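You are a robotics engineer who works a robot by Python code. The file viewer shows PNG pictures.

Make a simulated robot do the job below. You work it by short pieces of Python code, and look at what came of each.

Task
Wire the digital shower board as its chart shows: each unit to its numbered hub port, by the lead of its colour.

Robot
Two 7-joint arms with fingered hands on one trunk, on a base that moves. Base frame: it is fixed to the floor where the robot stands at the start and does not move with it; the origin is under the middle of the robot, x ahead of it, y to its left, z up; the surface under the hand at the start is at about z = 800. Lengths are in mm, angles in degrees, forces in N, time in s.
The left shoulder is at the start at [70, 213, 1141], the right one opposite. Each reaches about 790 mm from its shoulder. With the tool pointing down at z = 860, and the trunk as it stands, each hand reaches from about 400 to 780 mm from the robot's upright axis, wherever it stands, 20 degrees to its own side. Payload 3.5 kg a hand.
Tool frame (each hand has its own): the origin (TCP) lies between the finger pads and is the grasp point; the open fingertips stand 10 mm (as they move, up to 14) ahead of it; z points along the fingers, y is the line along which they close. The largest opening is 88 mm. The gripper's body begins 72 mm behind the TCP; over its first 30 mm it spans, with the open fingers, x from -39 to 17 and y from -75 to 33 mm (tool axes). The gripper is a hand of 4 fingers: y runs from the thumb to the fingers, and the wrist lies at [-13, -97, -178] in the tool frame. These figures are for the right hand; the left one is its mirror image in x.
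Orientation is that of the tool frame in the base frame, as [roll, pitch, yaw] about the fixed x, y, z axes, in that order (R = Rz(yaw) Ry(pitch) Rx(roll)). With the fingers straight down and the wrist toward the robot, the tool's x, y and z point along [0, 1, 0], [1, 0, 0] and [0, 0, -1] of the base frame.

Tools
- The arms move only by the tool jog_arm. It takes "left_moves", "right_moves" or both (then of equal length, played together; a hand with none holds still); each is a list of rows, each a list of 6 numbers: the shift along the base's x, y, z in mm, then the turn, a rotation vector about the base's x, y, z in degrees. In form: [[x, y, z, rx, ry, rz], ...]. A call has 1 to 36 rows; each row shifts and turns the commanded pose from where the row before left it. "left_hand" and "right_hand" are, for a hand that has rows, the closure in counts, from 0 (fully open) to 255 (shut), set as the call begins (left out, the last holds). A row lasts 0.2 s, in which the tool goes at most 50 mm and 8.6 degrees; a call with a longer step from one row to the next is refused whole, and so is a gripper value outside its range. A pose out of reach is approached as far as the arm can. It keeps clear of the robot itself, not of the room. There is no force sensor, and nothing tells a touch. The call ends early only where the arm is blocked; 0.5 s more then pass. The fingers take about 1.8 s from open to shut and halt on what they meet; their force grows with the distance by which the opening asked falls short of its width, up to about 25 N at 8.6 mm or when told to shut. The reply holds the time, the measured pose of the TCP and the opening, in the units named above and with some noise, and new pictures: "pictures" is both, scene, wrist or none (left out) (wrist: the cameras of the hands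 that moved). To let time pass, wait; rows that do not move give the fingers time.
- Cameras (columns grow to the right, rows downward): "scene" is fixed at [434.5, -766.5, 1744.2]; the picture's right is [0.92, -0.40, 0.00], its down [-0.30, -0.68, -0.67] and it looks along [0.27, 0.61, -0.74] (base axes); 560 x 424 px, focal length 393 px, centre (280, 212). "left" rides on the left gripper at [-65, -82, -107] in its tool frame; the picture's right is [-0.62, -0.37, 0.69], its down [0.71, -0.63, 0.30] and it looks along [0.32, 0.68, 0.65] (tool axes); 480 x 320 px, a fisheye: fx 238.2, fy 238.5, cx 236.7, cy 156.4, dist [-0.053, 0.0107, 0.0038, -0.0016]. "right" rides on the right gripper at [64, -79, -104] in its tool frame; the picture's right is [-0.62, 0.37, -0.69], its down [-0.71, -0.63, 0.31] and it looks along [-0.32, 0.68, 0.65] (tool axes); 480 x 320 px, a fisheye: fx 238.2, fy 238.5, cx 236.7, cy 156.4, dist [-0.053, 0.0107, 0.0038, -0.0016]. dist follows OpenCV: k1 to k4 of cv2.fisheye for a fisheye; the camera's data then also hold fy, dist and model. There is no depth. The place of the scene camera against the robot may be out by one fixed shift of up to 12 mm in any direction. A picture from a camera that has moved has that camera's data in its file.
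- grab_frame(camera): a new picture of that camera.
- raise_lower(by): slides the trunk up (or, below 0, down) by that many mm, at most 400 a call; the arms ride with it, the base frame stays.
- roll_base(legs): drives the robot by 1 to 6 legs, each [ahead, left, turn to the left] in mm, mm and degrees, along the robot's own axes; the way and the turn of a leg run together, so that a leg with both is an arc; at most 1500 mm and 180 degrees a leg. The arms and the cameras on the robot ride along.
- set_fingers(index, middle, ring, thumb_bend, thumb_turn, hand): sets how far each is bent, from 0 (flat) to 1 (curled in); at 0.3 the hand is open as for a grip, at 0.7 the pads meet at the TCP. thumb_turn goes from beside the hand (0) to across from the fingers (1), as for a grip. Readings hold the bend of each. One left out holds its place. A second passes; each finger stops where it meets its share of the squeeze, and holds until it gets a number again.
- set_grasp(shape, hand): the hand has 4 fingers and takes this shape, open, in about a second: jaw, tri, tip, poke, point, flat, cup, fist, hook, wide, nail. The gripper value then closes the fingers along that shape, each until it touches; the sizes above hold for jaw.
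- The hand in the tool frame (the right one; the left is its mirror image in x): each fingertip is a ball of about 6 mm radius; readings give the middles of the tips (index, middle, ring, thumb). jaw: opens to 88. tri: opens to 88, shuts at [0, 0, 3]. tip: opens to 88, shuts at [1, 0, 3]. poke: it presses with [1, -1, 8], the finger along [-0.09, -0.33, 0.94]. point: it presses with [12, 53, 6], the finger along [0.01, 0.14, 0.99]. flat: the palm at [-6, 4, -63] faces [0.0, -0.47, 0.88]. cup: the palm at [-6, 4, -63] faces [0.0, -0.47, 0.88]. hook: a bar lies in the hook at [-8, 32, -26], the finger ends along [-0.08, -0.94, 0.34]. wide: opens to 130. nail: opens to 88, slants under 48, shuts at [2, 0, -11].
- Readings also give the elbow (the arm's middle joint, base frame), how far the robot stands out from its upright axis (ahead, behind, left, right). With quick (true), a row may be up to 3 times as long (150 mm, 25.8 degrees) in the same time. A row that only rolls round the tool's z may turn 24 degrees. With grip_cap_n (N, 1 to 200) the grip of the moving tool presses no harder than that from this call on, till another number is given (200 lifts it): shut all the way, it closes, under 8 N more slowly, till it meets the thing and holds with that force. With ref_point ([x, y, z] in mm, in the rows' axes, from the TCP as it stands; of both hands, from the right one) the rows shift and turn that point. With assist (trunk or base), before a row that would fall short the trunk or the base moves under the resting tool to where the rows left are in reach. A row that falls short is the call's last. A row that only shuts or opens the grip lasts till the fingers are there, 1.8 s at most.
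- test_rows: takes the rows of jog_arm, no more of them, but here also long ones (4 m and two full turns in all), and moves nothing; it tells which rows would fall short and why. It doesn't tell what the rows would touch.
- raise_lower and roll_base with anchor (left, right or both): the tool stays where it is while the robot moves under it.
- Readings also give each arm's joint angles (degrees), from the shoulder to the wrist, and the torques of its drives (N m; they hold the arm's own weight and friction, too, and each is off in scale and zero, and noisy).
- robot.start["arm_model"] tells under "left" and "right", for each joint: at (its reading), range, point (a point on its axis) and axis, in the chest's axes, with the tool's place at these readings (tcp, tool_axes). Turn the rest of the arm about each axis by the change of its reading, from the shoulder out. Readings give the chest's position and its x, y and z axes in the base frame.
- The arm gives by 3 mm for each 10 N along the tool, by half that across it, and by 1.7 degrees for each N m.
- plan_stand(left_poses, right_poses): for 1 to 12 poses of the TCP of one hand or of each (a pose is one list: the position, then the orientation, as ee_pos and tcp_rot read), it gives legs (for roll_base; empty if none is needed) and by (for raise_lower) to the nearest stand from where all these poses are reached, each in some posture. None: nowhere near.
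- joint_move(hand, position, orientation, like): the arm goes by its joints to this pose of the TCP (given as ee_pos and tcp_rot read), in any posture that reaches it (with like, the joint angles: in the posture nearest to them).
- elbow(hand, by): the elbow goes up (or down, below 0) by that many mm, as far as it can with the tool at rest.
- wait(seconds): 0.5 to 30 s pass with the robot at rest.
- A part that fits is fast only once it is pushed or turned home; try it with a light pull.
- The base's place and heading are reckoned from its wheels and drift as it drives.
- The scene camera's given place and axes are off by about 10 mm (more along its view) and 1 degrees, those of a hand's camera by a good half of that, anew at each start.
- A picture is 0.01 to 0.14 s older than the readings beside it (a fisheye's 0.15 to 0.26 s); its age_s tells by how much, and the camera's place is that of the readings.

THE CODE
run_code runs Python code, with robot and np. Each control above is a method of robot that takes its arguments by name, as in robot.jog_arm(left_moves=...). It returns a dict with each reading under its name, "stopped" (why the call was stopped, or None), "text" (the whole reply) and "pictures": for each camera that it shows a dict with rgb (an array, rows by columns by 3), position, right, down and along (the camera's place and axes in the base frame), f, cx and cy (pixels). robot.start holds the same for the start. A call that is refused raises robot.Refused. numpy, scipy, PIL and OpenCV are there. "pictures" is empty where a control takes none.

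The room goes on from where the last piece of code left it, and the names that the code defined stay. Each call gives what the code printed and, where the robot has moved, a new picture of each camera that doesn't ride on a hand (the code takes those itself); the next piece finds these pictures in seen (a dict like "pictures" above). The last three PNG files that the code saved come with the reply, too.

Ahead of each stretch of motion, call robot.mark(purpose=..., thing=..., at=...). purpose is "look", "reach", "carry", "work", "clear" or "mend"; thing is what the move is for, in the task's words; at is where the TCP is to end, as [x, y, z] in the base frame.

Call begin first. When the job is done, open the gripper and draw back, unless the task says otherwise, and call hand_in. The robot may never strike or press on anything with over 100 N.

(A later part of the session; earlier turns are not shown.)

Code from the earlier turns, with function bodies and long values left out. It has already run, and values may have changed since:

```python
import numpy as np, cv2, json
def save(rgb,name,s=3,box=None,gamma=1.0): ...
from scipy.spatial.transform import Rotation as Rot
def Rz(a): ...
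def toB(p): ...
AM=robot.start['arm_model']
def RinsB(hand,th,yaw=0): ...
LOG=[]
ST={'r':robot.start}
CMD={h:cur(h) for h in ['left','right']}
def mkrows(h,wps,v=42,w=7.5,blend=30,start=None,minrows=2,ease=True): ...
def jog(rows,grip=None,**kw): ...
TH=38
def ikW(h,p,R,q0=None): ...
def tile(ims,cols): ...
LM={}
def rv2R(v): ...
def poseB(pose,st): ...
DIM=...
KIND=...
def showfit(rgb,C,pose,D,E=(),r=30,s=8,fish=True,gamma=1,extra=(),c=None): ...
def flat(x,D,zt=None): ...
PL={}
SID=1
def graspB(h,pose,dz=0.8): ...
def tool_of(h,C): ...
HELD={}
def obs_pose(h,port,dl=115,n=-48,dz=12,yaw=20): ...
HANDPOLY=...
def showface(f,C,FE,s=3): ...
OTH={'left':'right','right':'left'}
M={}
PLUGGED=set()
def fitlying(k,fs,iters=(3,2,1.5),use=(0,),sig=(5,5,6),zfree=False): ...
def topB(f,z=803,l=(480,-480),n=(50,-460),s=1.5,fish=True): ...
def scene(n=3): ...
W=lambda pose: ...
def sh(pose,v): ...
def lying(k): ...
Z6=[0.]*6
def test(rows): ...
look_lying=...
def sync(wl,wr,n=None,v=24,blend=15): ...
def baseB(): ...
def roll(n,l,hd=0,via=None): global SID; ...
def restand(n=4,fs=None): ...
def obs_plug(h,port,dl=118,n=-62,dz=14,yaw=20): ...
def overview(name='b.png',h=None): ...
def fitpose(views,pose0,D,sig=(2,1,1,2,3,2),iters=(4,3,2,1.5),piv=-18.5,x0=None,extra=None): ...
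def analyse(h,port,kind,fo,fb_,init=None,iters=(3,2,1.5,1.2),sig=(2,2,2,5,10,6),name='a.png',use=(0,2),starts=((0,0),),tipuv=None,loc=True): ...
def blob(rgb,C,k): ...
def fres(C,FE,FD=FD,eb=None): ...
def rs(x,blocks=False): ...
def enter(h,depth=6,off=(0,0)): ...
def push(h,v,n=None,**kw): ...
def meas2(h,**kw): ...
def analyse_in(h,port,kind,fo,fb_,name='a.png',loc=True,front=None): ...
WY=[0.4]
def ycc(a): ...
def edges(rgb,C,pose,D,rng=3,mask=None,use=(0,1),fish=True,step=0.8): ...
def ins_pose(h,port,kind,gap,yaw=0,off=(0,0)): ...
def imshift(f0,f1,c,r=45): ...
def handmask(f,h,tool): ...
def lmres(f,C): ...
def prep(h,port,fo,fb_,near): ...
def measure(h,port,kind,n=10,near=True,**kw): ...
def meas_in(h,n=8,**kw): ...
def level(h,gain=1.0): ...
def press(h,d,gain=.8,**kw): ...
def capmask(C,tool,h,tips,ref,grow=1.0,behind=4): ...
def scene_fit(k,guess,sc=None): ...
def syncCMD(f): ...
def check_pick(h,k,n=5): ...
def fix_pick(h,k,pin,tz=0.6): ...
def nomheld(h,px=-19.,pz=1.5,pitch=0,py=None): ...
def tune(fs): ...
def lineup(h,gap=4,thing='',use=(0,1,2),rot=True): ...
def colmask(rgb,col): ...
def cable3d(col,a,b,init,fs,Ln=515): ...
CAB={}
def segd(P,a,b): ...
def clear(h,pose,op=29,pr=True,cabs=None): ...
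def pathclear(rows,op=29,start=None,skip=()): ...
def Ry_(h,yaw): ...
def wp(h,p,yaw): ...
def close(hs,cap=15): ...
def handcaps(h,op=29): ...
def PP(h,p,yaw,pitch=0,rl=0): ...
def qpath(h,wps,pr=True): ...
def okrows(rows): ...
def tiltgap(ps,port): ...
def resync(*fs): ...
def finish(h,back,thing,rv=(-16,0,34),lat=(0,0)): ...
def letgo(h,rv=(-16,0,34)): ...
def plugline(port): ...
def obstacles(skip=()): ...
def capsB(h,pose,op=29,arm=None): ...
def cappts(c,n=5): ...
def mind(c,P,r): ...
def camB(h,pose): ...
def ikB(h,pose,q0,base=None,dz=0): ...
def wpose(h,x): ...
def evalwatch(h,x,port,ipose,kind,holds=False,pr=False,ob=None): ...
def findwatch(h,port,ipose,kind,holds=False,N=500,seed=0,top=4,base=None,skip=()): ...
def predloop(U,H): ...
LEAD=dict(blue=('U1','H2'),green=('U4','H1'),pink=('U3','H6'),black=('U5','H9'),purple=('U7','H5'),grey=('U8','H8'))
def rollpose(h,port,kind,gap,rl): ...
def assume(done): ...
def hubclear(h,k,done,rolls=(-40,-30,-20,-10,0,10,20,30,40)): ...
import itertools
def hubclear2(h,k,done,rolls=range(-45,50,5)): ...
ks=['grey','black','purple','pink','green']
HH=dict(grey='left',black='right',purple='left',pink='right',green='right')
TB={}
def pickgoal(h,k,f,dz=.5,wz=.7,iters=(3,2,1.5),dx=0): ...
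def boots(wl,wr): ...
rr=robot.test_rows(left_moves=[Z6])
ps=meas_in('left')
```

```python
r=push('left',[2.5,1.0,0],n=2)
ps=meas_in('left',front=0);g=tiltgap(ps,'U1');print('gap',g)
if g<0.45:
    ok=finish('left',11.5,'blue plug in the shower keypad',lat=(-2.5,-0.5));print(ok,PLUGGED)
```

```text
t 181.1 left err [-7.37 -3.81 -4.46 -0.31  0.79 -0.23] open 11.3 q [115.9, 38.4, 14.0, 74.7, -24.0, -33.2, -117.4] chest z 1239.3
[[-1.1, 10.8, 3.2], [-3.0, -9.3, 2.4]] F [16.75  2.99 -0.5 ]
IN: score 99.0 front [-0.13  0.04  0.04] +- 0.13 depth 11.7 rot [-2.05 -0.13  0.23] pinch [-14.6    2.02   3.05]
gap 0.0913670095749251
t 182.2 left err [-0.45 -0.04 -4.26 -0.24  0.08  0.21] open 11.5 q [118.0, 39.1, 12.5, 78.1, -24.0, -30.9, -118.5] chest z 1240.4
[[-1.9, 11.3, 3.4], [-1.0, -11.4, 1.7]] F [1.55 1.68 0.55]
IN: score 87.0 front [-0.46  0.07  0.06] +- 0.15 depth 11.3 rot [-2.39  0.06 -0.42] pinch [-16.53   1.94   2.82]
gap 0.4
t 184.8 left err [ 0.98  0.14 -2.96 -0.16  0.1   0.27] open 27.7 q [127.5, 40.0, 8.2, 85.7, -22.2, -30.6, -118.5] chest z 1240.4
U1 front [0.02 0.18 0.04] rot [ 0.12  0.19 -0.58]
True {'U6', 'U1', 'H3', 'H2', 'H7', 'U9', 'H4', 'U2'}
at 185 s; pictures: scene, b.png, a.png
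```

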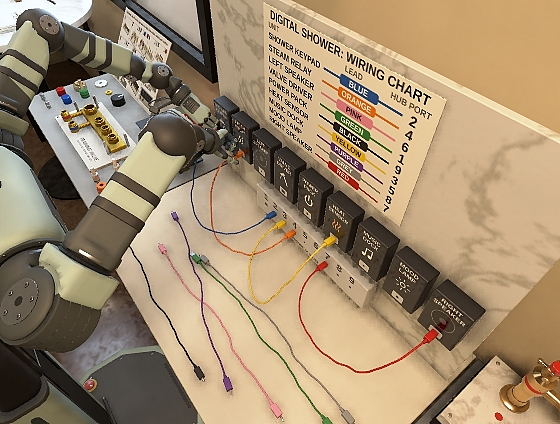

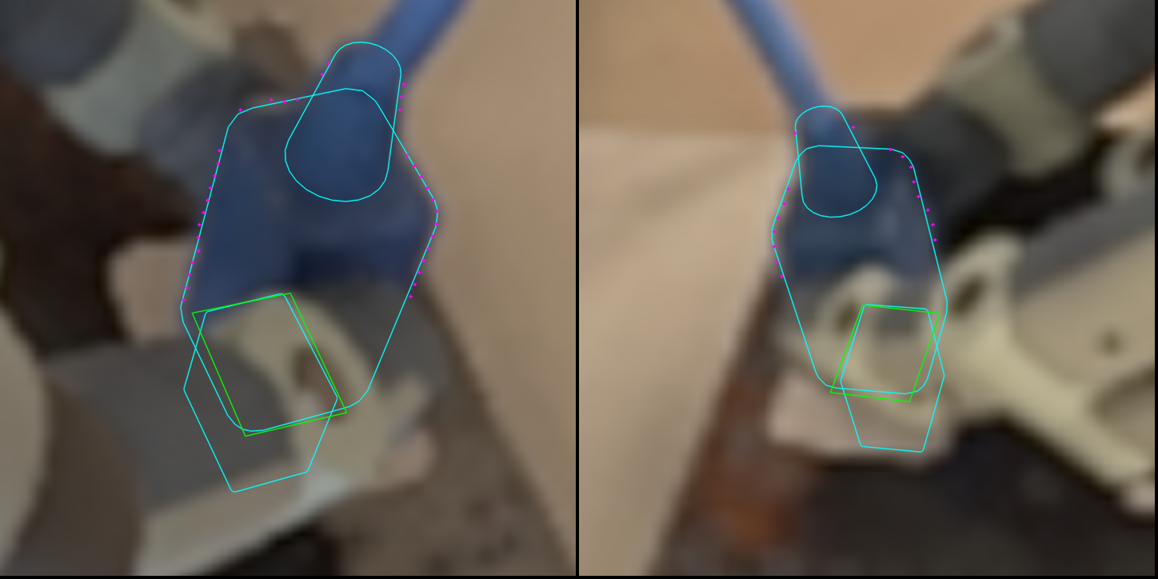

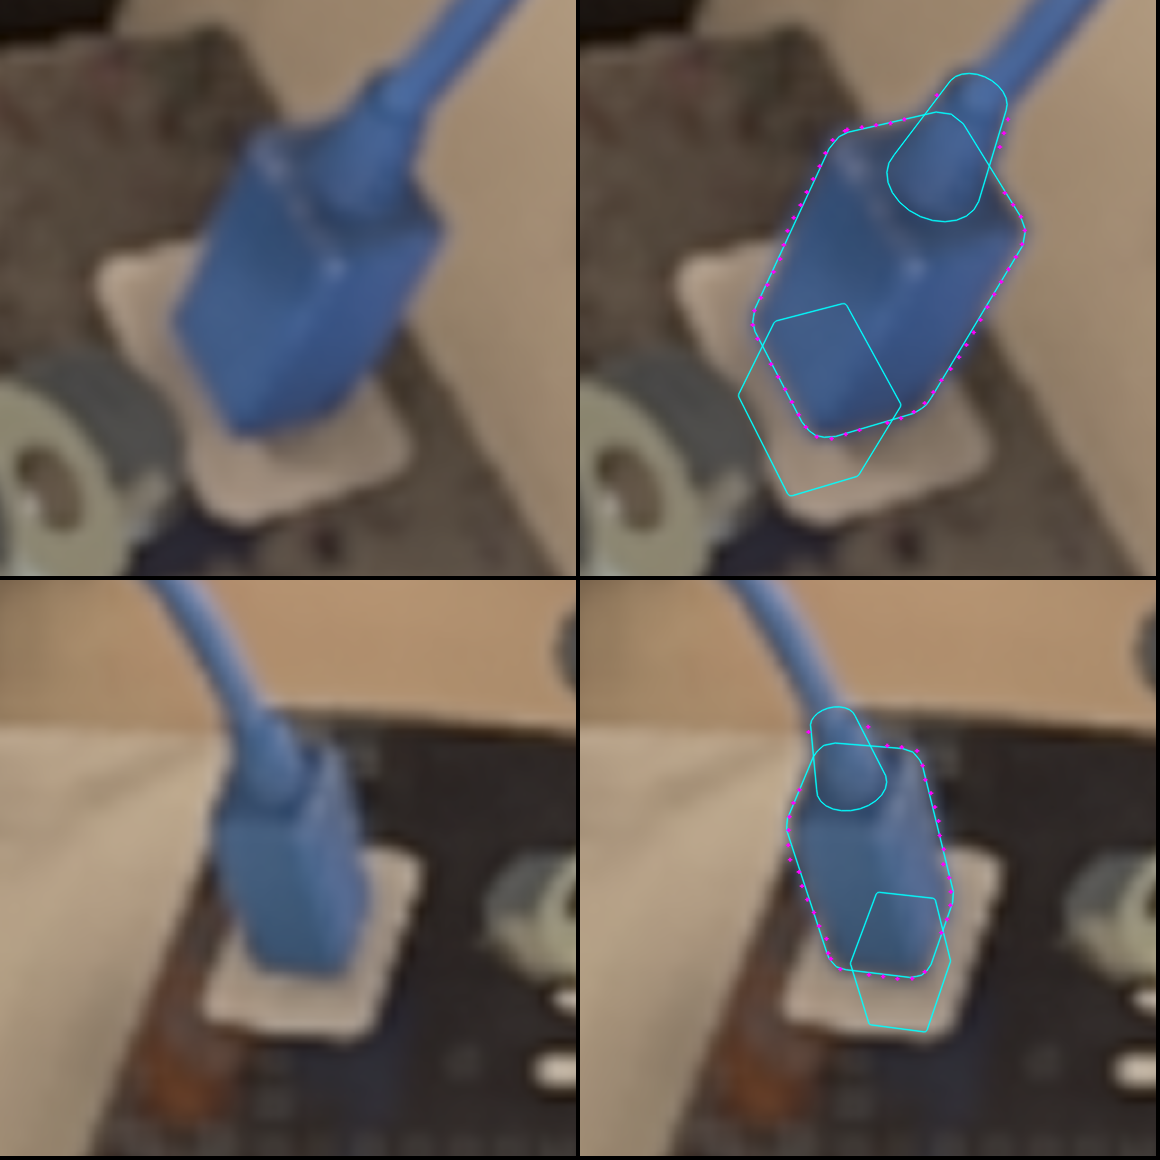

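```python
PL0=set(PLUGGED);fo,fb_=M['last'];syncCMD(fo);syncCMD(fb_)
sc=scene(8)
CAB['blue']=cable3d('blue',LM['U1']+[-38,0,0],LM['H2']+[-38,0,0],[(-110,390,960),(-150,360,890),(-185,280,815),(-180,190,825),(-120,140,850)],[fo,fb_,sc],450)
CAB0=dict(CAB);WY[0]=.4
ims=[]
for k,g in dict(greenL=(-251,193,92),purpleL=(-223,378,88),purpleR=(-370,-185,-103),pinkL=(-312,283,90),pinkR=(-313,-296,-91)).items(): ims.append(scene_fit(k,g,sc))
WY[0]=1.
for k,g in dict(greyL=(-233,178,92),greyR=(-197,-404,-90),blackR=(-407,-124.5,-92)).items(): ims.append(scene_fit(k,g,sc))
WY[0]=.4
save(tile(ims,4),'a.png',1)
PL['blackL']=np.array([-384.,457,90])
def reach(h,pose,base,dz=0):
    sg=1 if h=='left' else -1;best=None
    for q0 in ([95,0,20,100,65,30,15],[110,10,15,85,-20,10,-100]):
        q,e,mg=ikB(h,pose,q0,base,dz)
        if e<1 and (best is None or mg>best[2]): best=(q,e,mg)
    return best
ls=list(range(-150,211,30));print('      ',ls)
for k in ('greyR','greyL','greenR','greenL','purpleR','purpleL','pinkR','pinkL','blackR','blackL'):
    h='left' if k[-1]=='L' else 'right';g=graspB(h,lying(k))
    for nb in (-620,-680,-740,-800):
        o=[reach(h,g,(nb,l)) for l in ls];print(k.ljust(8),nb,' '.join('  .' if x is None else '%3d'%x[2] for x in o))
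```

```text
blue len 486.0
[[ -38.  400.  989.]
 [ -76.  397.  977.]
 [-108.  389.  952.]
 [-131.  375.  927.]
 [-139.  366.  915.]
 [-134.  368.  919.]
 [-133.  375.  927.]
 [-140.  371.  924.]
 [-116.  323.  910.]
 [ -46.  223.  891.]
 [  -8.  143.  876.]
 [ -36.  130.  871.]]
greenL [-255.18  188.22  101.  ]
purpleL [-223.6   372.17   82.46]
purpleR [-370.64 -186.79 -102.09]
pinkL [-313.07  279.83   87.14]
pinkR [-312.74 -297.27  -90.15]
greyL [-233.5  169.    84.7]
greyR [-197.32 -404.38  -89.56]
blackR [-407.2  -125.92  -90.66]
       [-150, -120, -90, -60, -30, 0, 30, 60, 90, 120, 150, 180, 210]
greyR    -620  12  15  19  25  31  37  38  40  42  46  50  55  61
greyR    -680  16  20  23  27  35  45  50  52  54  58  62  67  68
greyR    -740  20  24  29  35  41  47  53  58  60  61  63  58  50
greyR    -800  28  33  36  40  43  45  48  50  51  46  40  29   .
greyL    -620  26  21  14   9   5   .   .   .   .   .   .   .   3
greyL    -680  22  18  14  11   7   4   3   .   .   .   .   3   3
greyL    -740  29  21  16  13   9   5   3   3   4   3   3   3   3
greyL    -800  38  33  29  25  22  19  15   9   3   3   3   .   .
greenR   -620   6  11  14  23  29  30  32  33  35  38  41  46  51
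greenR   -680  13  16  20  24  28  31  42  43  45  48  51  56  61
greenR   -740  14  18  21  25  29  37  45  52  58  61  64  68  67
greenR   -800  19  23  27  32  37  42  47  53  56  58  59  54  47
greenL   -620   8   7   4   3   3   .   .   .   .   .   .   .   .
greenL   -680  18  14  11   9   7   5   .   .   .   .   .   .   3
greenL   -740  24  20  17  13   9   5   3   .   .   3   3   3   .
greenL   -800  23  20  16  12   9   8   9   3   3   3   3   .   .
purpleR  -620   .   .   .   .   .   .   .   .   .   3   8  13  16
purpleR  -680   .   .   .   .   .   .   .   .   3   7  13  19  22
purpleR  -740   .   .   .   .   .   .   3   4   4   7  10  14  20
purpleR  -800   .   .   .   .   3   6   8  10  13  16  20  24  29
purpleL  -620  40  37  33  31  30  28  28  28  22  11  11   7   .
purpleL  -680  50  46  43  41  39  39  35  22  18  14  10   7   3
purpleL  -740  62  58  55  53  52  49  41  33  26  19  14  11   8
purpleL  -800  58  57  55  53  50  48  45  41  36  32  28  25  20
pinkR    -620   .   .   .   3   8  13  17  18  19  21  23  27  30
pinkR    -680   .   .   3   6  11  18  23  26  26  30  31  33  36
pinkR    -740   3   5   8  11  14  18  22  27  36  38  40  42  45
pinkR    -800   3   6  10  14  18  21  25  30  39  47  52  54  57
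pinkL    -620  21  19  17  17  14  10   5   3   .   .   .   .   .
pinkL    -680  29  25  25  24  21  15   9   5   3   .   .   .   .
pinkL    -740  37  36  32  24  19  15  12   9   5   3   .   .   .
pinkL    -800  49  46  36  27  22  18  15  11   7   4   3   3   .
blackR   -620   .   .   .   .   .   .   .   .   .   .   .   .   5
blackR   -680   .   .   .   .   .   .   .   .   .   .   5   9  14
blackR   -740   .   .   .   .   .   .   .   .   3   6  11  16  21
blackR   -800   .   .   .   .   .   .   .   3   4   9  11  11  18
blackL   -620  34  32  29   4   3  12  16  13  12   8   3   .   .
blackL   -680  43  38  34  30  26  23  20  18  16  16  11   7   3
blackL   -740  48  43  38  34  31  29  27  24  24  23  17  12   6
blackL   -800  56  51  47  43  40  37  36  36  26  20  15  12   9
at 185 s; pictures: a.png
```

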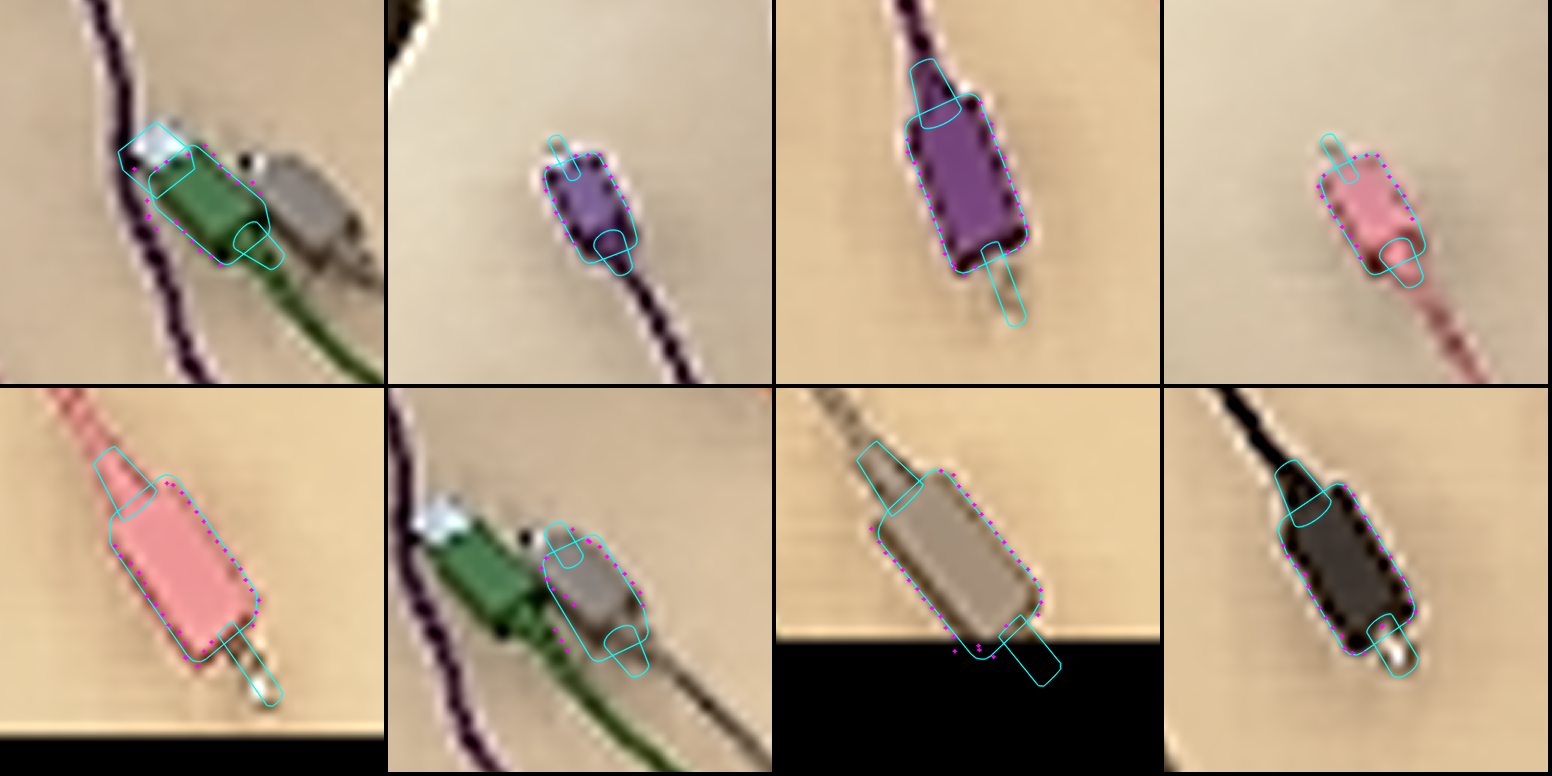

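```python
CAB0['blue']=predloop('U1','H2');assume([])
for k in ks:
    oth=[x for x in ks if x!=k]
    for n in range(5):
        for dn in itertools.combinations(oth,n):
            TB[k,frozenset(dn)]=hubclear2(HH[k],k,list(dn),range(-60,65,10))
            if k=='pink': TB['pinkL',frozenset(dn)]=hubclear2('left',k,list(dn),range(-60,65,10))
res=[]
for pm in itertools.permutations(ks):
    if pm.index('purple')>pm.index('pink'): continue
    v=[TB[k,frozenset(pm[:i])] for i,k in enumerate(pm)];res.append((min(x[0] for x in v)+.15*sum(x[0] for x in v),pm,[x[1:] for x in v],TB['pinkL',frozenset(pm[:pm.index('pink')])][1:]))
res.sort(key=lambda x:-x[0])
for x in res[:22]: print(round(x[0],1),x[1],x[2],'pinkL',x[3])
assume([])
for h,port,kind in (('left','H5','jack'),('right','U7','jack'),('right','H9','barrel'),('left','U5','barrel'),('right','H6','jack'),('left','U3','jack'),('right','H1','usb'),('left','U4','usb'),('left','H8','barrel'),('right','U8','barrel')):
    g=ins_pose(h,port,kind,-18)
    for nb in (-620,-680,-740):
        o=[reach(h,g,(nb,l)) for l in ls];print(h.ljust(5),port,nb,' '.join('  .' if x is None else '%3d'%x[2] for x in o))
```

```text
1.1 ('grey', 'purple', 'black', 'green', 'pink') [(50, 12, 25), (20, 26, 15), (10, -11, 15), (0, 16, 8), (20, -10, 0)] pinkL (20, -9, -1)
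1.1 ('grey', 'purple', 'green', 'black', 'pink') [(50, 12, 25), (20, 26, 15), (0, 16, 8), (10, -11, 15), (20, -10, 0)] pinkL (20, -9, -1)
1.1 ('grey', 'purple', 'green', 'pink', 'black') [(50, 12, 25), (20, 26, 15), (0, 16, 8), (20, -10, 0), (10, -11, 15)] pinkL (0, 18, 10)
1.1 ('grey', 'green', 'purple', 'black', 'pink') [(50, 12, 25), (0, 16, 8), (20, 18, 15), (10, -11, 15), (20, -10, 0)] pinkL (20, -9, -1)
1.1 ('grey', 'green', 'purple', 'pink', 'black') [(50, 12, 25), (0, 16, 8), (20, 18, 15), (20, -10, 0), (10, -11, 15)] pinkL (0, 18, 10)
1.1 ('green', 'grey', 'purple', 'black', 'pink') [(0, 16, 8), (50, 12, 25), (20, 18, 15), (10, -11, 15), (20, -10, 0)] pinkL (20, -9, -1)
1.1 ('green', 'grey', 'purple', 'pink', 'black') [(0, 16, 8), (50, 12, 25), (20, 18, 15), (20, -10, 0), (10, -11, 15)] pinkL (0, 18, 10)
1.0 ('grey', 'black', 'purple', 'green', 'pink') [(50, 12, 25), (0, -1, 11), (-10, 1, 7), (0, 16, 8), (20, -10, 0)] pinkL (20, -9, -1)
0.9 ('grey', 'purple', 'black', 'pink', 'green') [(50, 12, 25), (20, 26, 15), (10, -11, 15), (20, -10, 0), (0, 0, 8)] pinkL (-20, -5, 2)
0.9 ('grey', 'purple', 'pink', 'black', 'green') [(50, 12, 25), (20, 26, 15), (20, -10, 0), (10, -11, 15), (0, 0, 8)] pinkL (0, 18, 10)
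0.9 ('grey', 'purple', 'pink', 'green', 'black') [(50, 12, 25), (20, 26, 15), (20, -10, 0), (0, 0, 8), (10, -11, 15)] pinkL (0, 18, 10)
0.9 ('grey', 'black', 'purple', 'pink', 'green') [(50, 12, 25), (0, -1, 11), (-10, 1, 7), (20, -10, 0), (0, 0, 8)] pinkL (-20, -5, 2)
0.8 ('grey', 'black', 'green', 'purple', 'pink') [(50, 12, 25), (0, -1, 11), (0, 16, 8), (50, 1, 14), (20, -10, 0)] pinkL (20, -9, -1)
0.8 ('grey', 'green', 'black', 'purple', 'pink') [(50, 12, 25), (0, 16, 8), (0, -1, 11), (50, 1, 14), (20, -10, 0)] pinkL (20, -9, -1)
0.8 ('green', 'grey', 'black', 'purple', 'pink') [(0, 16, 8), (50, 12, 25), (0, -1, 11), (50, 1, 14), (20, -10, 0)] pinkL (20, -9, -1)
0.7 ('purple', 'black', 'grey', 'green', 'pink') [(20, 26, 15), (20, 4, 22), (-10, -9, 7), (0, 16, 8), (20, -10, 0)] pinkL (20, -9, -1)
0.7 ('purple', 'black', 'green', 'grey', 'pink') [(20, 26, 15), (20, 4, 22), (0, 16, 8), (-10, -9, 7), (20, -10, 0)] pinkL (20, -9, -1)
0.7 ('purple', 'black', 'green', 'pink', 'grey') [(20, 26, 15), (20, 4, 22), (0, 16, 8), (20, -10, 0), (-10, -9, 7)] pinkL (20, -9, -1)
0.7 ('purple', 'green', 'black', 'grey', 'pink') [(20, 26, 15), (0, 16, 8), (20, 4, 22), (-10, -9, 7), (20, -10, 0)] pinkL (20, -9, -1)
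0.7 ('purple', 'green', 'black', 'pink', 'grey') [(20, 26, 15), (0, 16, 8), (20, 4, 22), (20, -10, 0), (-10, -9, 7)] pinkL (20, -9, -1)
0.7 ('purple', 'green', 'pink', 'black', 'grey') [(20, 26, 15), (0, 16, 8), (20, -10, 0), (20, 4, 22), (-10, -9, 7)] pinkL (0, 18, 10)
0.7 ('green', 'purple', 'black', 'grey', 'pink') [(0, 16, 8), (20, 18, 15), (20, 4, 22), (-10, -9, 7), (20, -10, 0)] pinkL (20, -9, -1)
left  H5 -620  39  36  32  29  26  22  19  15  11   7   3   3   .
left  H5 -680  36  33  30  27  23  20  16  11   5   .   .   .   .
left  H5 -740   .   .   .   .   .   .   .   .   .   .   .   .   .
right U7 -620  32  35  38  41  44  47  47  45  43  40  38  36  35
right U7 -680  30  33  36  39  42  45  47  45  42  40  29  17   .
right U7 -740  26  29  32  32  28  22  14   9   .   .   .   .   .
right H9 -620  27  30  34  37  40  43  43  40  38  36  34  32  19
right H9 -680  25  28  31  35  38  41  37  29  18  12   .   .   .
right H9 -740   .   .   .   .   .   .   .   .   .   .   .   .   .
left  U5 -620  41  38  34  31  28  25  21  18  14  10   6   3   .
left  U5 -680  38  35  32  29  26  22  19  15  11   6   .   .   .
left  U5 -740  14  17  17  13   9   .   .   .   .   .   .   .   .
right H6 -620  11  15  18  22  25  29  32  35  39  42  44  41  39
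right H6 -680   7  12  16  20  23  27  30  33  36  39  42  37  29
right H6 -740   .   .   .   .   .   .   .   .   .   .   .   .   .
left  U3 -620  42  44  46  48  49  46  43  40  37  34  30  27  24
left  U3 -680  27  38  46  48  47  44  41  38  35  31  28  25  21
left  U3 -740   .   .   .   .   9  12  18  22  24  23  21  12   .
right H1 -620   .   .   .   .   3   3   7  11  15  18  22  26  29
right H1 -680   .   .   .   .   .   .   .   .  11  15  19  23  26
right H1 -740   .   .   .   .   .   .   .   .   .   .   .   .   .
left  U4 -620  49  47  44  41  38  35  32  29  26  22  19  15  11
left  U4 -680  48  45  42  39  36  33  30  27  23  20  16  12   8
left  U4 -740   .   9  12  17  20  21  20  14   .   .   .   .   .
left  H8 -620  24  21  17  13   9   5   3   .   .   .   .   .   .
left  H8 -680  21  17  13   7   .   .   .   .   .   .   .   .   .
left  H8 -740   .   .   .   .   .   .   .   .   .   .   .   .   .
right U8 -620  42  45  48  46  44  42  40  38  36  35  25  10   .
right U8 -680  40  43  46  46  44  42  33  21  11   .   .   .   .
right U8 -740  26  21  14  10   .   .   .   .   .   .   .   .   .
at 185 s; pictures: none, as the robot has not moved
```

```python
HELD['right']=nomheld('right',-18,1.6,pitch=-3);HELD['left']=nomheld('left',-18,1.6,pitch=-3)
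for nm,h,k,dn,rl,base in (('1','left','grey',[],50,(-620,-90)),('1','left','purple',['grey'],20,(-660,90)),('1','right','green',['grey','purple'],0,(-620,60)),('1','left','pink',['grey','purple','green'],0,(-620,40)),('1','right','black',['grey','purple','green','pink'],10,(-620,20)),
      ('2','right','black',['purple','green','pink'],20,(-620,20)),('2','left','grey',['purple','green','pink','black'],-10,(-620,-90))):
    assume(dn);port=LEAD[k][1];ip=rollpose(h,port,KIND[k],4,rl);x=reach(h,ip,base)
    print('==',nm,k,port,'insert ik',None if x is None else x[0].round());_=findwatch(OTH[h],port,ip,KIND[k],True,N=400,top=2,base=base)
assume([])
```

```text
== 1 grey H8 insert ik None
[-105. -286.  858.  -37.    1.    1.] cost 9.6 dist 300 az 29 el 7 | cable 24 hand 32 board 72 table 46 | img 48 los 46 3 26
     ik [106.  12.   2. 108. -24.  47. -89.] 0.0
[-134. -246.  892.  -22.   -0.   15.] cost 10.9 dist 332 az 28 el 8 | cable 61 hand 33 board 96 table 81 | img 22 los 46 3 15
     ik [ 100.   25.    1.  112.  -60.   35. -129.] 0.0
== 1 purple H5 insert ik [  89.  -20.   34.   41.   20.  -11. -109.]
[ -58. -174.  884.  -29.   -0.    1.] cost 7.4 dist 292 az 42 el 12 | cable 20 hand 59 board 22 table 72 | img 35 los 14 3 41
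     ik [106.  21.  -1.  87. -32.  20. -97.] 0.0
[ -59. -190.  875.  -32.   -4.   -7.] cost 7.6 dist 291 az 41 el 11 | cable 20 hand 65 board 24 table 62 | img 23 los 15 3 43
     ik [106.  16.  -2.  88. -22.  25. -93.] 0.0
== 1 green H1 insert ik [ 95. -14.  26.  64.  -8.   6. -93.]
[-107.  332.  941.    2.   -6.  -10.] cost 9.2 dist 338 az 45 el 15 | cable 20 hand 97 board 67 table 128 | img 38 los 9 6 17
     ik [ 114.   40.   -8.   98.  -56.   -7. -133.] 0.0
[-143.  429.  869.   24.   -2.   -1.] cost 9.9 dist 394 az 43 el 5 | cable 20 hand 180 board 106 table 57 | img 57 los 21 5 27
     ik [ 108.   44.  -13.  100.  -51.   12. -130.] 0.0
== 1 pink H6 insert ik [ 97. -10.  24.  69. -11.   8. -95.]
[ -73. -153.  973.  -12.   -8.    8.] cost 8.2 dist 305 az 38 el 23 | cable 20 hand 54 board 33 table 159 | img 79 los 18 4 39
     ik [ 119.   26.   -5.  108.  -50.   18. -124.] 0.0
[-103. -252.  970.  -36.   -4.    3.] cost 9.2 dist 358 az 38 el 22 | cable 20 hand 137 board 70 table 158 | img 22 los 18 4 58
     ik [ 128.   28.  -12.  119.  -37.   34. -111.] 0.0
== 1 black H9 insert ik [  94.   28.    9.   70.  -48.  -12. -112.]
[-58. -12. 910.  30.  -0.   2.] cost 7.0 dist 276 az 40 el 18 | cable 20 hand 83 board 22 table 98 | img 29 los 13 3 44
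     ik [108. -14.  33.  88.  23.  30. -61.] 0.1
[-60. -34. 903.  22.  -6.  -7.] cost 7.1 dist 274 az 40 el 11 | cable 20 hand 72 board 22 table 90 | img 60 los 9 3 40
     ik [102.  -9.  29.  90.   3.  44. -80.] 0.1
== 2 black H9 insert ik [  84.   32.   16.   59.  -57.  -18. -106.]
[-58. -25. 917.  32.   1.  -2.] cost 6.8 dist 268 az 38 el 19 | cable 20 hand 85 board 22 table 105 | img 34 los 6 3 49
     ik [107. -13.  35.  88.  25.  33. -59.] 0.0
[-60. -25. 902.  22.  -8.  -1.] cost 7.1 dist 277 az 41 el 11 | cable 20 hand 84 board 22 table 88 | img 52 los 19 4 37
     ik [104. -12.  30.  90.  14.  42. -75.] 0.2
== 2 grey H8 insert ik [  94.    0.   22.   72.  -26.    8. -101.]
[ -59. -266.  845.  -23.    3.   -2.] cost 6.7 dist 266 az 38 el 7 | cable 33 hand 53 board 22 table 34 | img 22 los 8 3 10
     ik [102.  12.   3.  92. -27.  26. -97.] 0.0
[ -58. -276.  930.  -26.    0.    5.] cost 7.4 dist 290 az 38 el 20 | cable 20 hand 73 board 22 table 118 | img 60 los 16 3 50
     ik [ 115.   18.    1.  105.  -32.   29. -100.] 0.0
at 185 s; pictures: none, as the robot has not moved
```

```python
assume([])
def sweep(h,port,kind,rl,side=0,op=9):
    P,r=obstacles();ip=rollpose(h,port,kind,8,rl)
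    return [round(mind(capsB(h,sh(ip,[-d,side*d,0]),op),P,r)) for d in (0,20,40,70,100,140)]
for rl in (25,35,40,45,50):
    ip=rollpose('left','H8','barrel',-18,rl)
    print(rl,'sweep',sweep('left','H8','barrel',rl),'final',round(mind(capsB('left',rollpose('left','H8','barrel',-10,rl),24),*obstacles())),[(b,None if (x:=reach('left',ip,b,dz)) is None else x[0].round().tolist()) for b,dz in (((-620,-125),0),((-590,-125),0),((-620,-150),0),((-620,-125),-60))])
for rl in (0,15,30): print('right',rl,sweep('right','H8','barrel',rl),sweep('right','H8','barrel',rl,-.3))
ip=rollpose('left','H8','barrel',4,40);_=findwatch('right','H8',ip,'barrel',True,N=700,top=4,base=(-600,-125))
```

```text
25 sweep [-2, 4, 9, 11, 16, 31] final -4 [((-620, -125), [102.0, -17.0, 17.0, 65.0, 6.0, -5.0, -94.0]), ((-590, -125), [105.0, -17.0, 19.0, 75.0, 7.0, 1.0, -93.0]), ((-620, -150), [103.0, -15.0, 16.0, 68.0, 4.0, -3.0, -96.0]), ((-620, -125), [112.0, -17.0, 19.0, 72.0, 6.0, -8.0, -92.0])]
35 sweep [9, 20, 22, 20, 18, 32] final -4 [((-620, -125), [98.0, -20.0, 24.0, 57.0, 23.0, -10.0, -104.0]), ((-590, -125), [102.0, -20.0, 25.0, 68.0, 23.0, -4.0, -99.0]), ((-620, -150), [101.0, -20.0, 17.0, 63.0, 15.0, -9.0, -98.0]), ((-620, -125), [109.0, -20.0, 24.0, 65.0, 21.0, -13.0, -99.0])]
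40 sweep [11, 26, 27, 25, 17, 32] final -2 [((-620, -125), [93.0, -20.0, 34.0, 48.0, 37.0, -9.0, -117.0]), ((-590, -125), [99.0, -20.0, 32.0, 62.0, 34.0, -4.0, -107.0]), ((-620, -150), [98.0, -20.0, 23.0, 58.0, 27.0, -10.0, -106.0]), ((-620, -125), [105.0, -20.0, 32.0, 59.0, 34.0, -14.0, -109.0])]
45 sweep [14, 29, 29, 24, 16, 33] final 3 [((-620, -125), [80.0, -20.0, 65.0, 28.0, 57.0, 10.0, -151.0]), ((-590, -125), [93.0, -20.0, 41.0, 54.0, 47.0, -2.0, -119.0]), ((-620, -150), [93.0, -20.0, 32.0, 49.0, 40.0, -9.0, -118.0]), ((-620, -125), [98.0, -20.0, 45.0, 48.0, 51.0, -9.0, -125.0])]
50 sweep [19, 31, 30, 23, 15, 34] final 8 [((-620, -125), None), ((-590, -125), [82.0, -20.0, 62.0, 39.0, 62.0, 13.0, -141.0]), ((-620, -150), [81.0, -20.0, 58.0, 30.0, 58.0, 7.0, -147.0]), ((-620, -125), [81.0, -20.0, 94.0, 24.0, 67.0, 33.0, -168.0])]
right 0 [12, 1, -7, -7, 8, 26] [12, 5, 4, 13, 26, 39]
right 15 [19, 14, 10, 10, 14, 29] [19, 19, 21, 31, 29, 40]
right 30 [21, 27, 23, 22, 20, 31] [21, 32, 35, 35, 29, 38]
[ -61. -290.  856.  -15.    5.   -1.] cost 7.5 dist 295 az 46 el 9 | cable 20 hand 32 board 22 table 45 | img 22 los 50 3 11
     ik [ 104.   15.    2.   96.  -34.   20. -106.] 0.1
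[ -62. -283.  869.  -10.   -3.    3.] cost 7.7 dist 300 az 46 el 7 | cable 21 hand 32 board 22 table 57 | img 23 los 49 3 13
     ik [ 102.   17.   -0.   97.  -46.   24. -119.] 0.1
[ -60. -320.  877.  -20.   -4.   -4.] cost 7.8 dist 310 az 46 el 10 | cable 20 hand 54 board 22 table 64 | img 52 los 50 3 28
     ik [ 108.   13.   -2.  103.  -34.   33. -109.] 0.0
[-104. -274.  884.  -37.    2.    3.] cost 10.1 dist 300 az 27 el 12 | cable 46 hand 32 board 71 table 73 | img 54 los 45 3 31
     ik [110.   7.   7. 116. -18.  53. -83.] 0.0
at 185 s; pictures: none, as the robot has not moved
```

```python
seenb=[]
for r_ in LOG:
    b=tuple(np.round(r_['robot x, y, heading'],0)) if 'robot x, y, heading' in r_ else None
    if b and (not seenb or np.abs(np.array(b)-seenb[-1]).max()>8): seenb.append(np.array(b));print(r_['t'],b,toB(np.array([b[0],b[1],0.])).round())
def toBase(pose,base):
    """world pose that stands to the robot now as pose (board) will to the robot at base"""
    b=baseB();A=Rz(b[2]-(base[2] if len(base)>2 else 0))
    return W((A@(pose[0]-[base[0],base[1],0])+[b[0],b[1],0],A@pose[1]))
def ikB(h,pose,q0,base=None,dz=0):
    p,R=W(pose) if base is None else toBase(pose,base)
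    q,e=ikW(h,p-[0,0,dz],R,q0);lo,hi=np.array(AM[h]['range']).T
    return q,e,np.minimum(q-lo,hi-q).min()
PL['greyL']=np.array([-233.,175,92]);PL['greenL']=np.array([-251.,193,92])
D=DIM['barrel']
P={'greyR':('right',graspB('right',lying('greyR'))),'greyL2':('left',graspB('left',flat([-221,100,98],D))),'H8':('left',rollpose('left','H8','barrel',-18,38)),'wH8':('right',wpose('right',[-62,-300,866,-17,0,0])),
 'U8':('right',ins_pose('right','U8','barrel',-18)),'wU8':('left',obs_pose('left','U8')),'greenR':('right',graspB('right',lying('greenR'))),'greenL':('left',graspB('left',lying('greenL')))}
for b in ((-620,-125,0),(-600,-140,0),(-620,-150,0),(-640,-140,0),(-620,-110,-6),(-620,-125,-5),(-620,-90,-10),(-640,-120,-6)):
    o={k:reach(h,p,b) for k,(h,p) in P.items()};print(b,{k:None if x is None else int(x[2]) for k,x in o.items()},None if o['H8'] is None else o['H8'][0].round())
```

```text
2.9 (np.float64(152.0), np.float64(-212.0), np.float64(13.0)) [-631.  115.    0.]
40.5 (np.float64(215.0), np.float64(-461.0), np.float64(12.0)) [-624. -142.    0.]
79.0 (np.float64(154.0), np.float64(-198.0), np.float64(12.0)) [-626.  128.    0.]
(-620, -125, 0) {'greyR': 15, 'greyL2': 4, 'H8': 3, 'wH8': 43, 'U8': 44, 'wU8': 13, 'greenR': 10, 'greenL': 18} [  95.  -20.   29.   52.   31.  -10. -111.]
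(-600, -140, 0) {'greyR': 9, 'greyL2': 4, 'H8': 3, 'wH8': 42, 'U8': 43, 'wU8': 15, 'greenR': 6, 'greenL': 20} [ 101.  -20.   24.   65.   25.   -6. -102.]
(-620, -150, 0) {'greyR': 12, 'greyL2': 6, 'H8': 3, 'wH8': 40, 'U8': 42, 'wU8': 16, 'greenR': 6, 'greenL': 23} [ 100.  -20.   20.   60.   22.  -10. -102.]
(-640, -140, 0) {'greyR': 16, 'greyL2': 8, 'H8': 3, 'wH8': 40, 'U8': 42, 'wU8': 15, 'greenR': 7, 'greenL': 12} [  94.  -20.   24.   47.   27.  -14. -110.]
(-620, -110, -6) {'greyR': 14, 'greyL2': 4, 'H8': 3, 'wH8': 38, 'U8': 39, 'wU8': 17, 'greenR': 8, 'greenL': 16} [101. -20.  17.  62.  21. -10. -95.]
(-620, -125, -5) {'greyR': 13, 'greyL2': 4, 'H8': 3, 'wH8': 37, 'U8': 39, 'wU8': 18, 'greenR': 8, 'greenL': 19} [102. -20.  15.  64.  19.  -9. -95.]
(-620, -90, -10) {'greyR': 14, 'greyL2': 4, 'H8': 3, 'wH8': 35, 'U8': 37, 'wU8': 18, 'greenR': 11, 'greenL': 13} [102. -20.  13.  65.  19. -10. -89.]
(-640, -120, -6) {'greyR': 14, 'greyL2': 5, 'H8': 3, 'wH8': 36, 'U8': 37, 'wU8': 18, 'greenR': 10, 'greenL': 19} [ 99. -20.  12.  57.  17. -14. -95.]
at 185 s; pictures: none, as the robot has not moved
```

```python
B1=(-625,-125,-5)
def longrows(h,poses):
    p=CMD[h];out=[]
    for g in poses:
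        out.append([float(x) for x in np.r_[g[0]-p[0],np.degrees(Rot.from_matrix(g[1]@p[1].T).as_rotvec())]]);p=g
    return out
def tp(h,p,yaw,pitch=0,rl=0): return np.array(p,float),Rz(yaw)@rv2R([0,pitch,0])@rv2R([rl,0,0])@RinsB(h,TH,0)
T=lambda ps:[toBase(p,B1) for p in ps]
hl=tp('left',(-215,110,1000),70,0,8);hr=tp('right',(-195,-385,1000),-65,0,-5)
pl=[hl,sh(P['greyL2'][1],[0,0,25]),sh(P['greyL2'][1],[0,0,25]),P['greyL2'][1],tp('left',(-235,70,880),85,0,12),tp('left',(-235,-60,950),35,0,25),rollpose('left','H8','barrel',110,38),P['H8'][1],rollpose('left','H8','barrel',30,38),P['wU8'][1]]
pr=[hr,P['greyR'][1],tp('right',(-170,-455,850),-80),tp('right',(-170,-455,850),-80),tp('right',(-180,-440,880),-75),tp('right',(-180,-350,940),-40),tp('right',(-130,-320,890),-20),P['wH8'][1],tp('right',(-62,-310,900),-10),P['U8'][1]]
test({'left':longrows('left',T(pl)),'right':longrows('right',T(pr))})
```

```text
10 rows: ['every row is in reach']
at 185 s; pictures: scene
```

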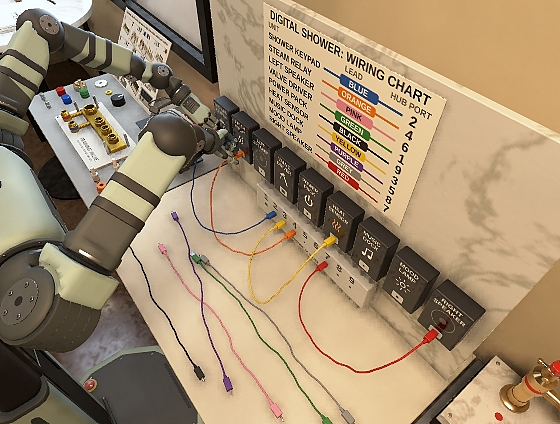

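```python
wl=[wp('left',(-110,400,1030),20),toBase(hl,B1)];wr=[wp('right',(-115,170,1035),-38),toBase(hr,B1)]
rows=sync(wl,wr,v=44,blend=25);ok=test(rows);pathclear(rows)
print(poseB(wl[-1],SID)[0],poseB(wr[-1],SID)[0])
if ok:
    robot.mark(purpose='reach',thing='grey lead, both plugs',at=[float(v) for v in W(P['greyR'][1])[0]])
    r=jog(rows)
    r=roll(*B1)
    fs=restand(5)
    for f in fs: print(f['h'],f['d'],tool_of(f['h'],f['C'])[0])
    save(np.hstack([showface(f,f['C'],f['FE'],2) for f in fs]),'b.png',.85)
```

```text
13 rows: ['every row is in reach']
  left cables {} max n -38 min z 987
  right cables {} max n -36 min z 988
[-235.37  389.46 1000.  ] [-172.29 -101.91 1000.  ]
t 188.6 left err [ 0.03 -1.13  0.7   0.16  0.13  0.02] open 27.7 q [139.5, -10.5, 14.3, 144.4, 40.0, 33.8, 1.0] chest z 1239.4
t 188.6 right err [-0.75  2.62  1.3  -0.    0.18  0.1 ] open 26.5 q [127.1, 21.3, 37.6, 135.1, 61.1, 41.0, -29.1] chest z 1239.4
t 191.1 legs [[   9.1 -244.5   -5. ]] base [-631.82 -124.2    -5.  ] [ 9.12 -7.13  1.5   0.21  0.26 -0.36] [ 4.67 -3.53 -0.    0.22  0.25 -0.33]
stand [ 0.54 -5.46  0.7 ] from [ 2.9  -3.2   0.43] res 0.8 [['H1', 'D2', 'D3', 'D4', 'H5', 'D5', 'U5', 'H6', 'D6'], ['U7', 'U8']] base [-633.59 -129.48   -4.73]
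left [-0.14  1.06 -0.91 -0.23 -0.11 -0.13] [-217.32   99.66 1000.59]
right [-1.37 -0.41  0.2  -0.19 -0.    0.05] [-199.79 -392.28 1000.2 ]
at 191 s; pictures: scene, b.png
```

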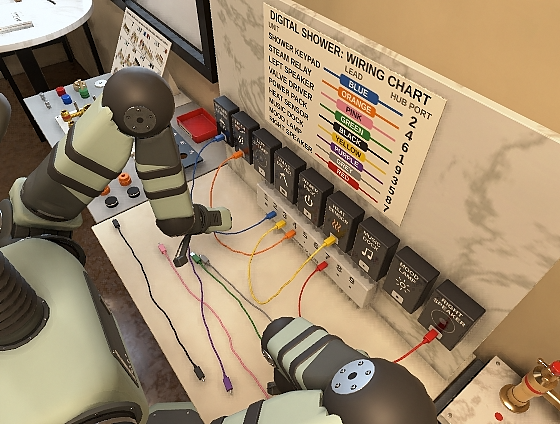

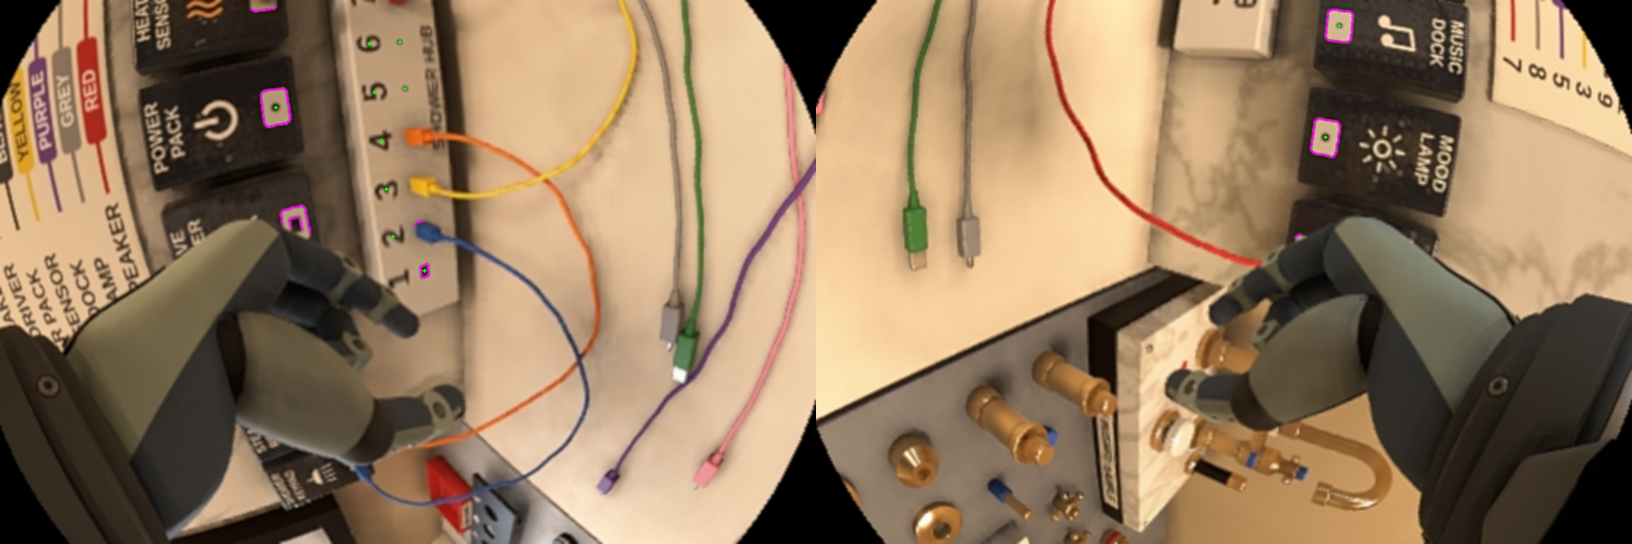

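```python
for f in fs: syncCMD(f)
fl,fr_=fs
for f in fs: f['mask']=HANDPOLY[f['h']]
ims=[]
for k,f,wy in (('greyL',fl,1.),('greenL',fl,.4),('greyR',fr_,1.),('greenR',fr_,.4),('purpleL',fl,.4),('pinkL',fl,.4)):
    WY[0]=wy;ps,Es=fitlying(k,[f],iters=(4,3,2,1.5));print(k,PL[k]);ims.append(showfit(f['rgb'],f['C'],ps,DIM[KIND[k[:-1]]],Es[0],r=28,s=8,gamma=.8))
save(tile(ims,3),'a.png',1)
save(np.hstack([topB(fl,l=(300,-100),n=(-100,-400),s=2.4),topB(fr_,l=(-280,-680),n=(-50,-350),s=2.4)]),'b.png',.9)
CAB0['blue']=CAB['blue']=cable3d('blue',LM['U1']+[-38,0,0],LM['H2']+[-38,0,0],CAB0['blue'][[9,19,29,39,49]],[fl,sc],450)
```

```text
greyL [-236.79  173.76   95.73]
greenL [-254.5   189.37   96.5 ]
greyR [-196.17 -403.69  -90.45]
greenR [-239.58 -389.34  -91.  ]
purpleL [-224.58  374.51   83.12]
pinkL [-314.5   281.2    87.46]
blue len 3587.0
[[ -38.  400.  989.]
 [ -22.  526.  839.]
 [  -4.  698.  731.]
 [ -81.  692. 1014.]
 [ -94.  598. 1436.]
 [  95.  541. 1680.]
 [ 361.  520. 1659.]
 [ 553.  512. 1379.]
 [ 596.  492.  989.]
 [ 466.  439.  665.]
 [ 236.  331.  584.]
 [  18.  189.  770.]]
at 191 s; pictures: a.png, b.png
```

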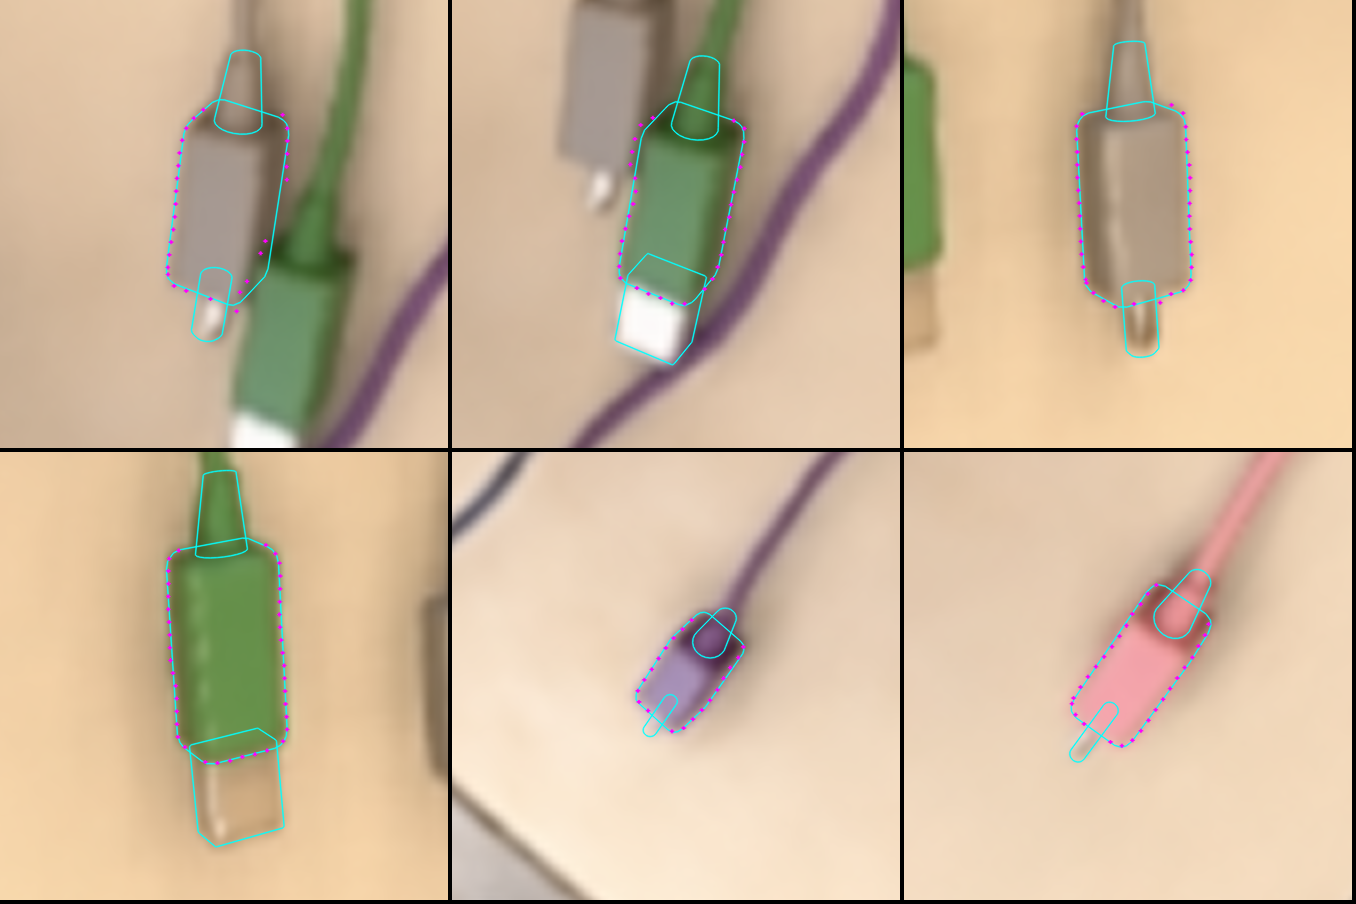

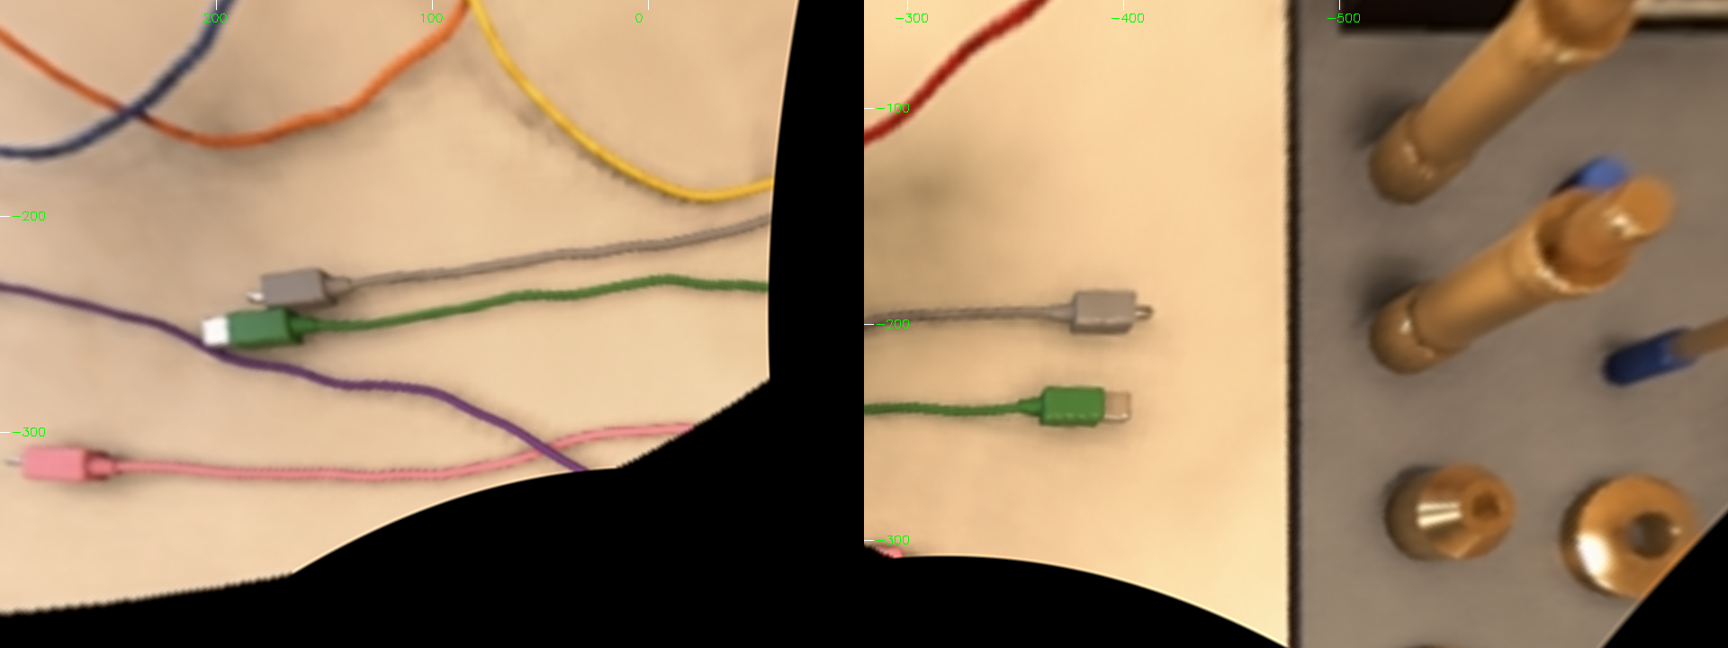

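```python
CAB0['blue']=predloop('U1','H2');assume([])
WY[0]=1.
gR=graspB('right',lying('greyR'),.3)
rows={'right':mkrows('right',[W(sh(gR,[0,0,70])),W(sh(gR,[0,0,24]))],v=36)};ok=test(rows);pathclear(rows)
robot.mark(purpose='reach',thing='grey lead, right plug',at=[float(v) for v in W(gR)[0]])
if ok:
    r=jog(rows);fR=look_lying('right','greyR');save(fR['im'],'a.png',1)
```

```text
7 rows: ['every row is in reach']
  right cables {'red': (4, (20, 2, [-134.0, -351.0, 890.0]))} max n -154 min z 822
t 192.8 right err [ 0.03  3.84  0.53 -0.13  0.13 -0.4 ] open 26.5 q [94.6, -8.7, 24.9, 102.5, 70.5, 35.7, 14.5] chest z 1237.8
greyR [-196.96 -402.08  -89.69] moved [-0.79  1.61  0.75] z 805.15 cam d [-0.84 -3.03  0.18 -0.06 -0.02 -0.13] ['U8'] [('U8p', 73), ('U9p', 32)]
at 193 s; pictures: scene, a.png
```

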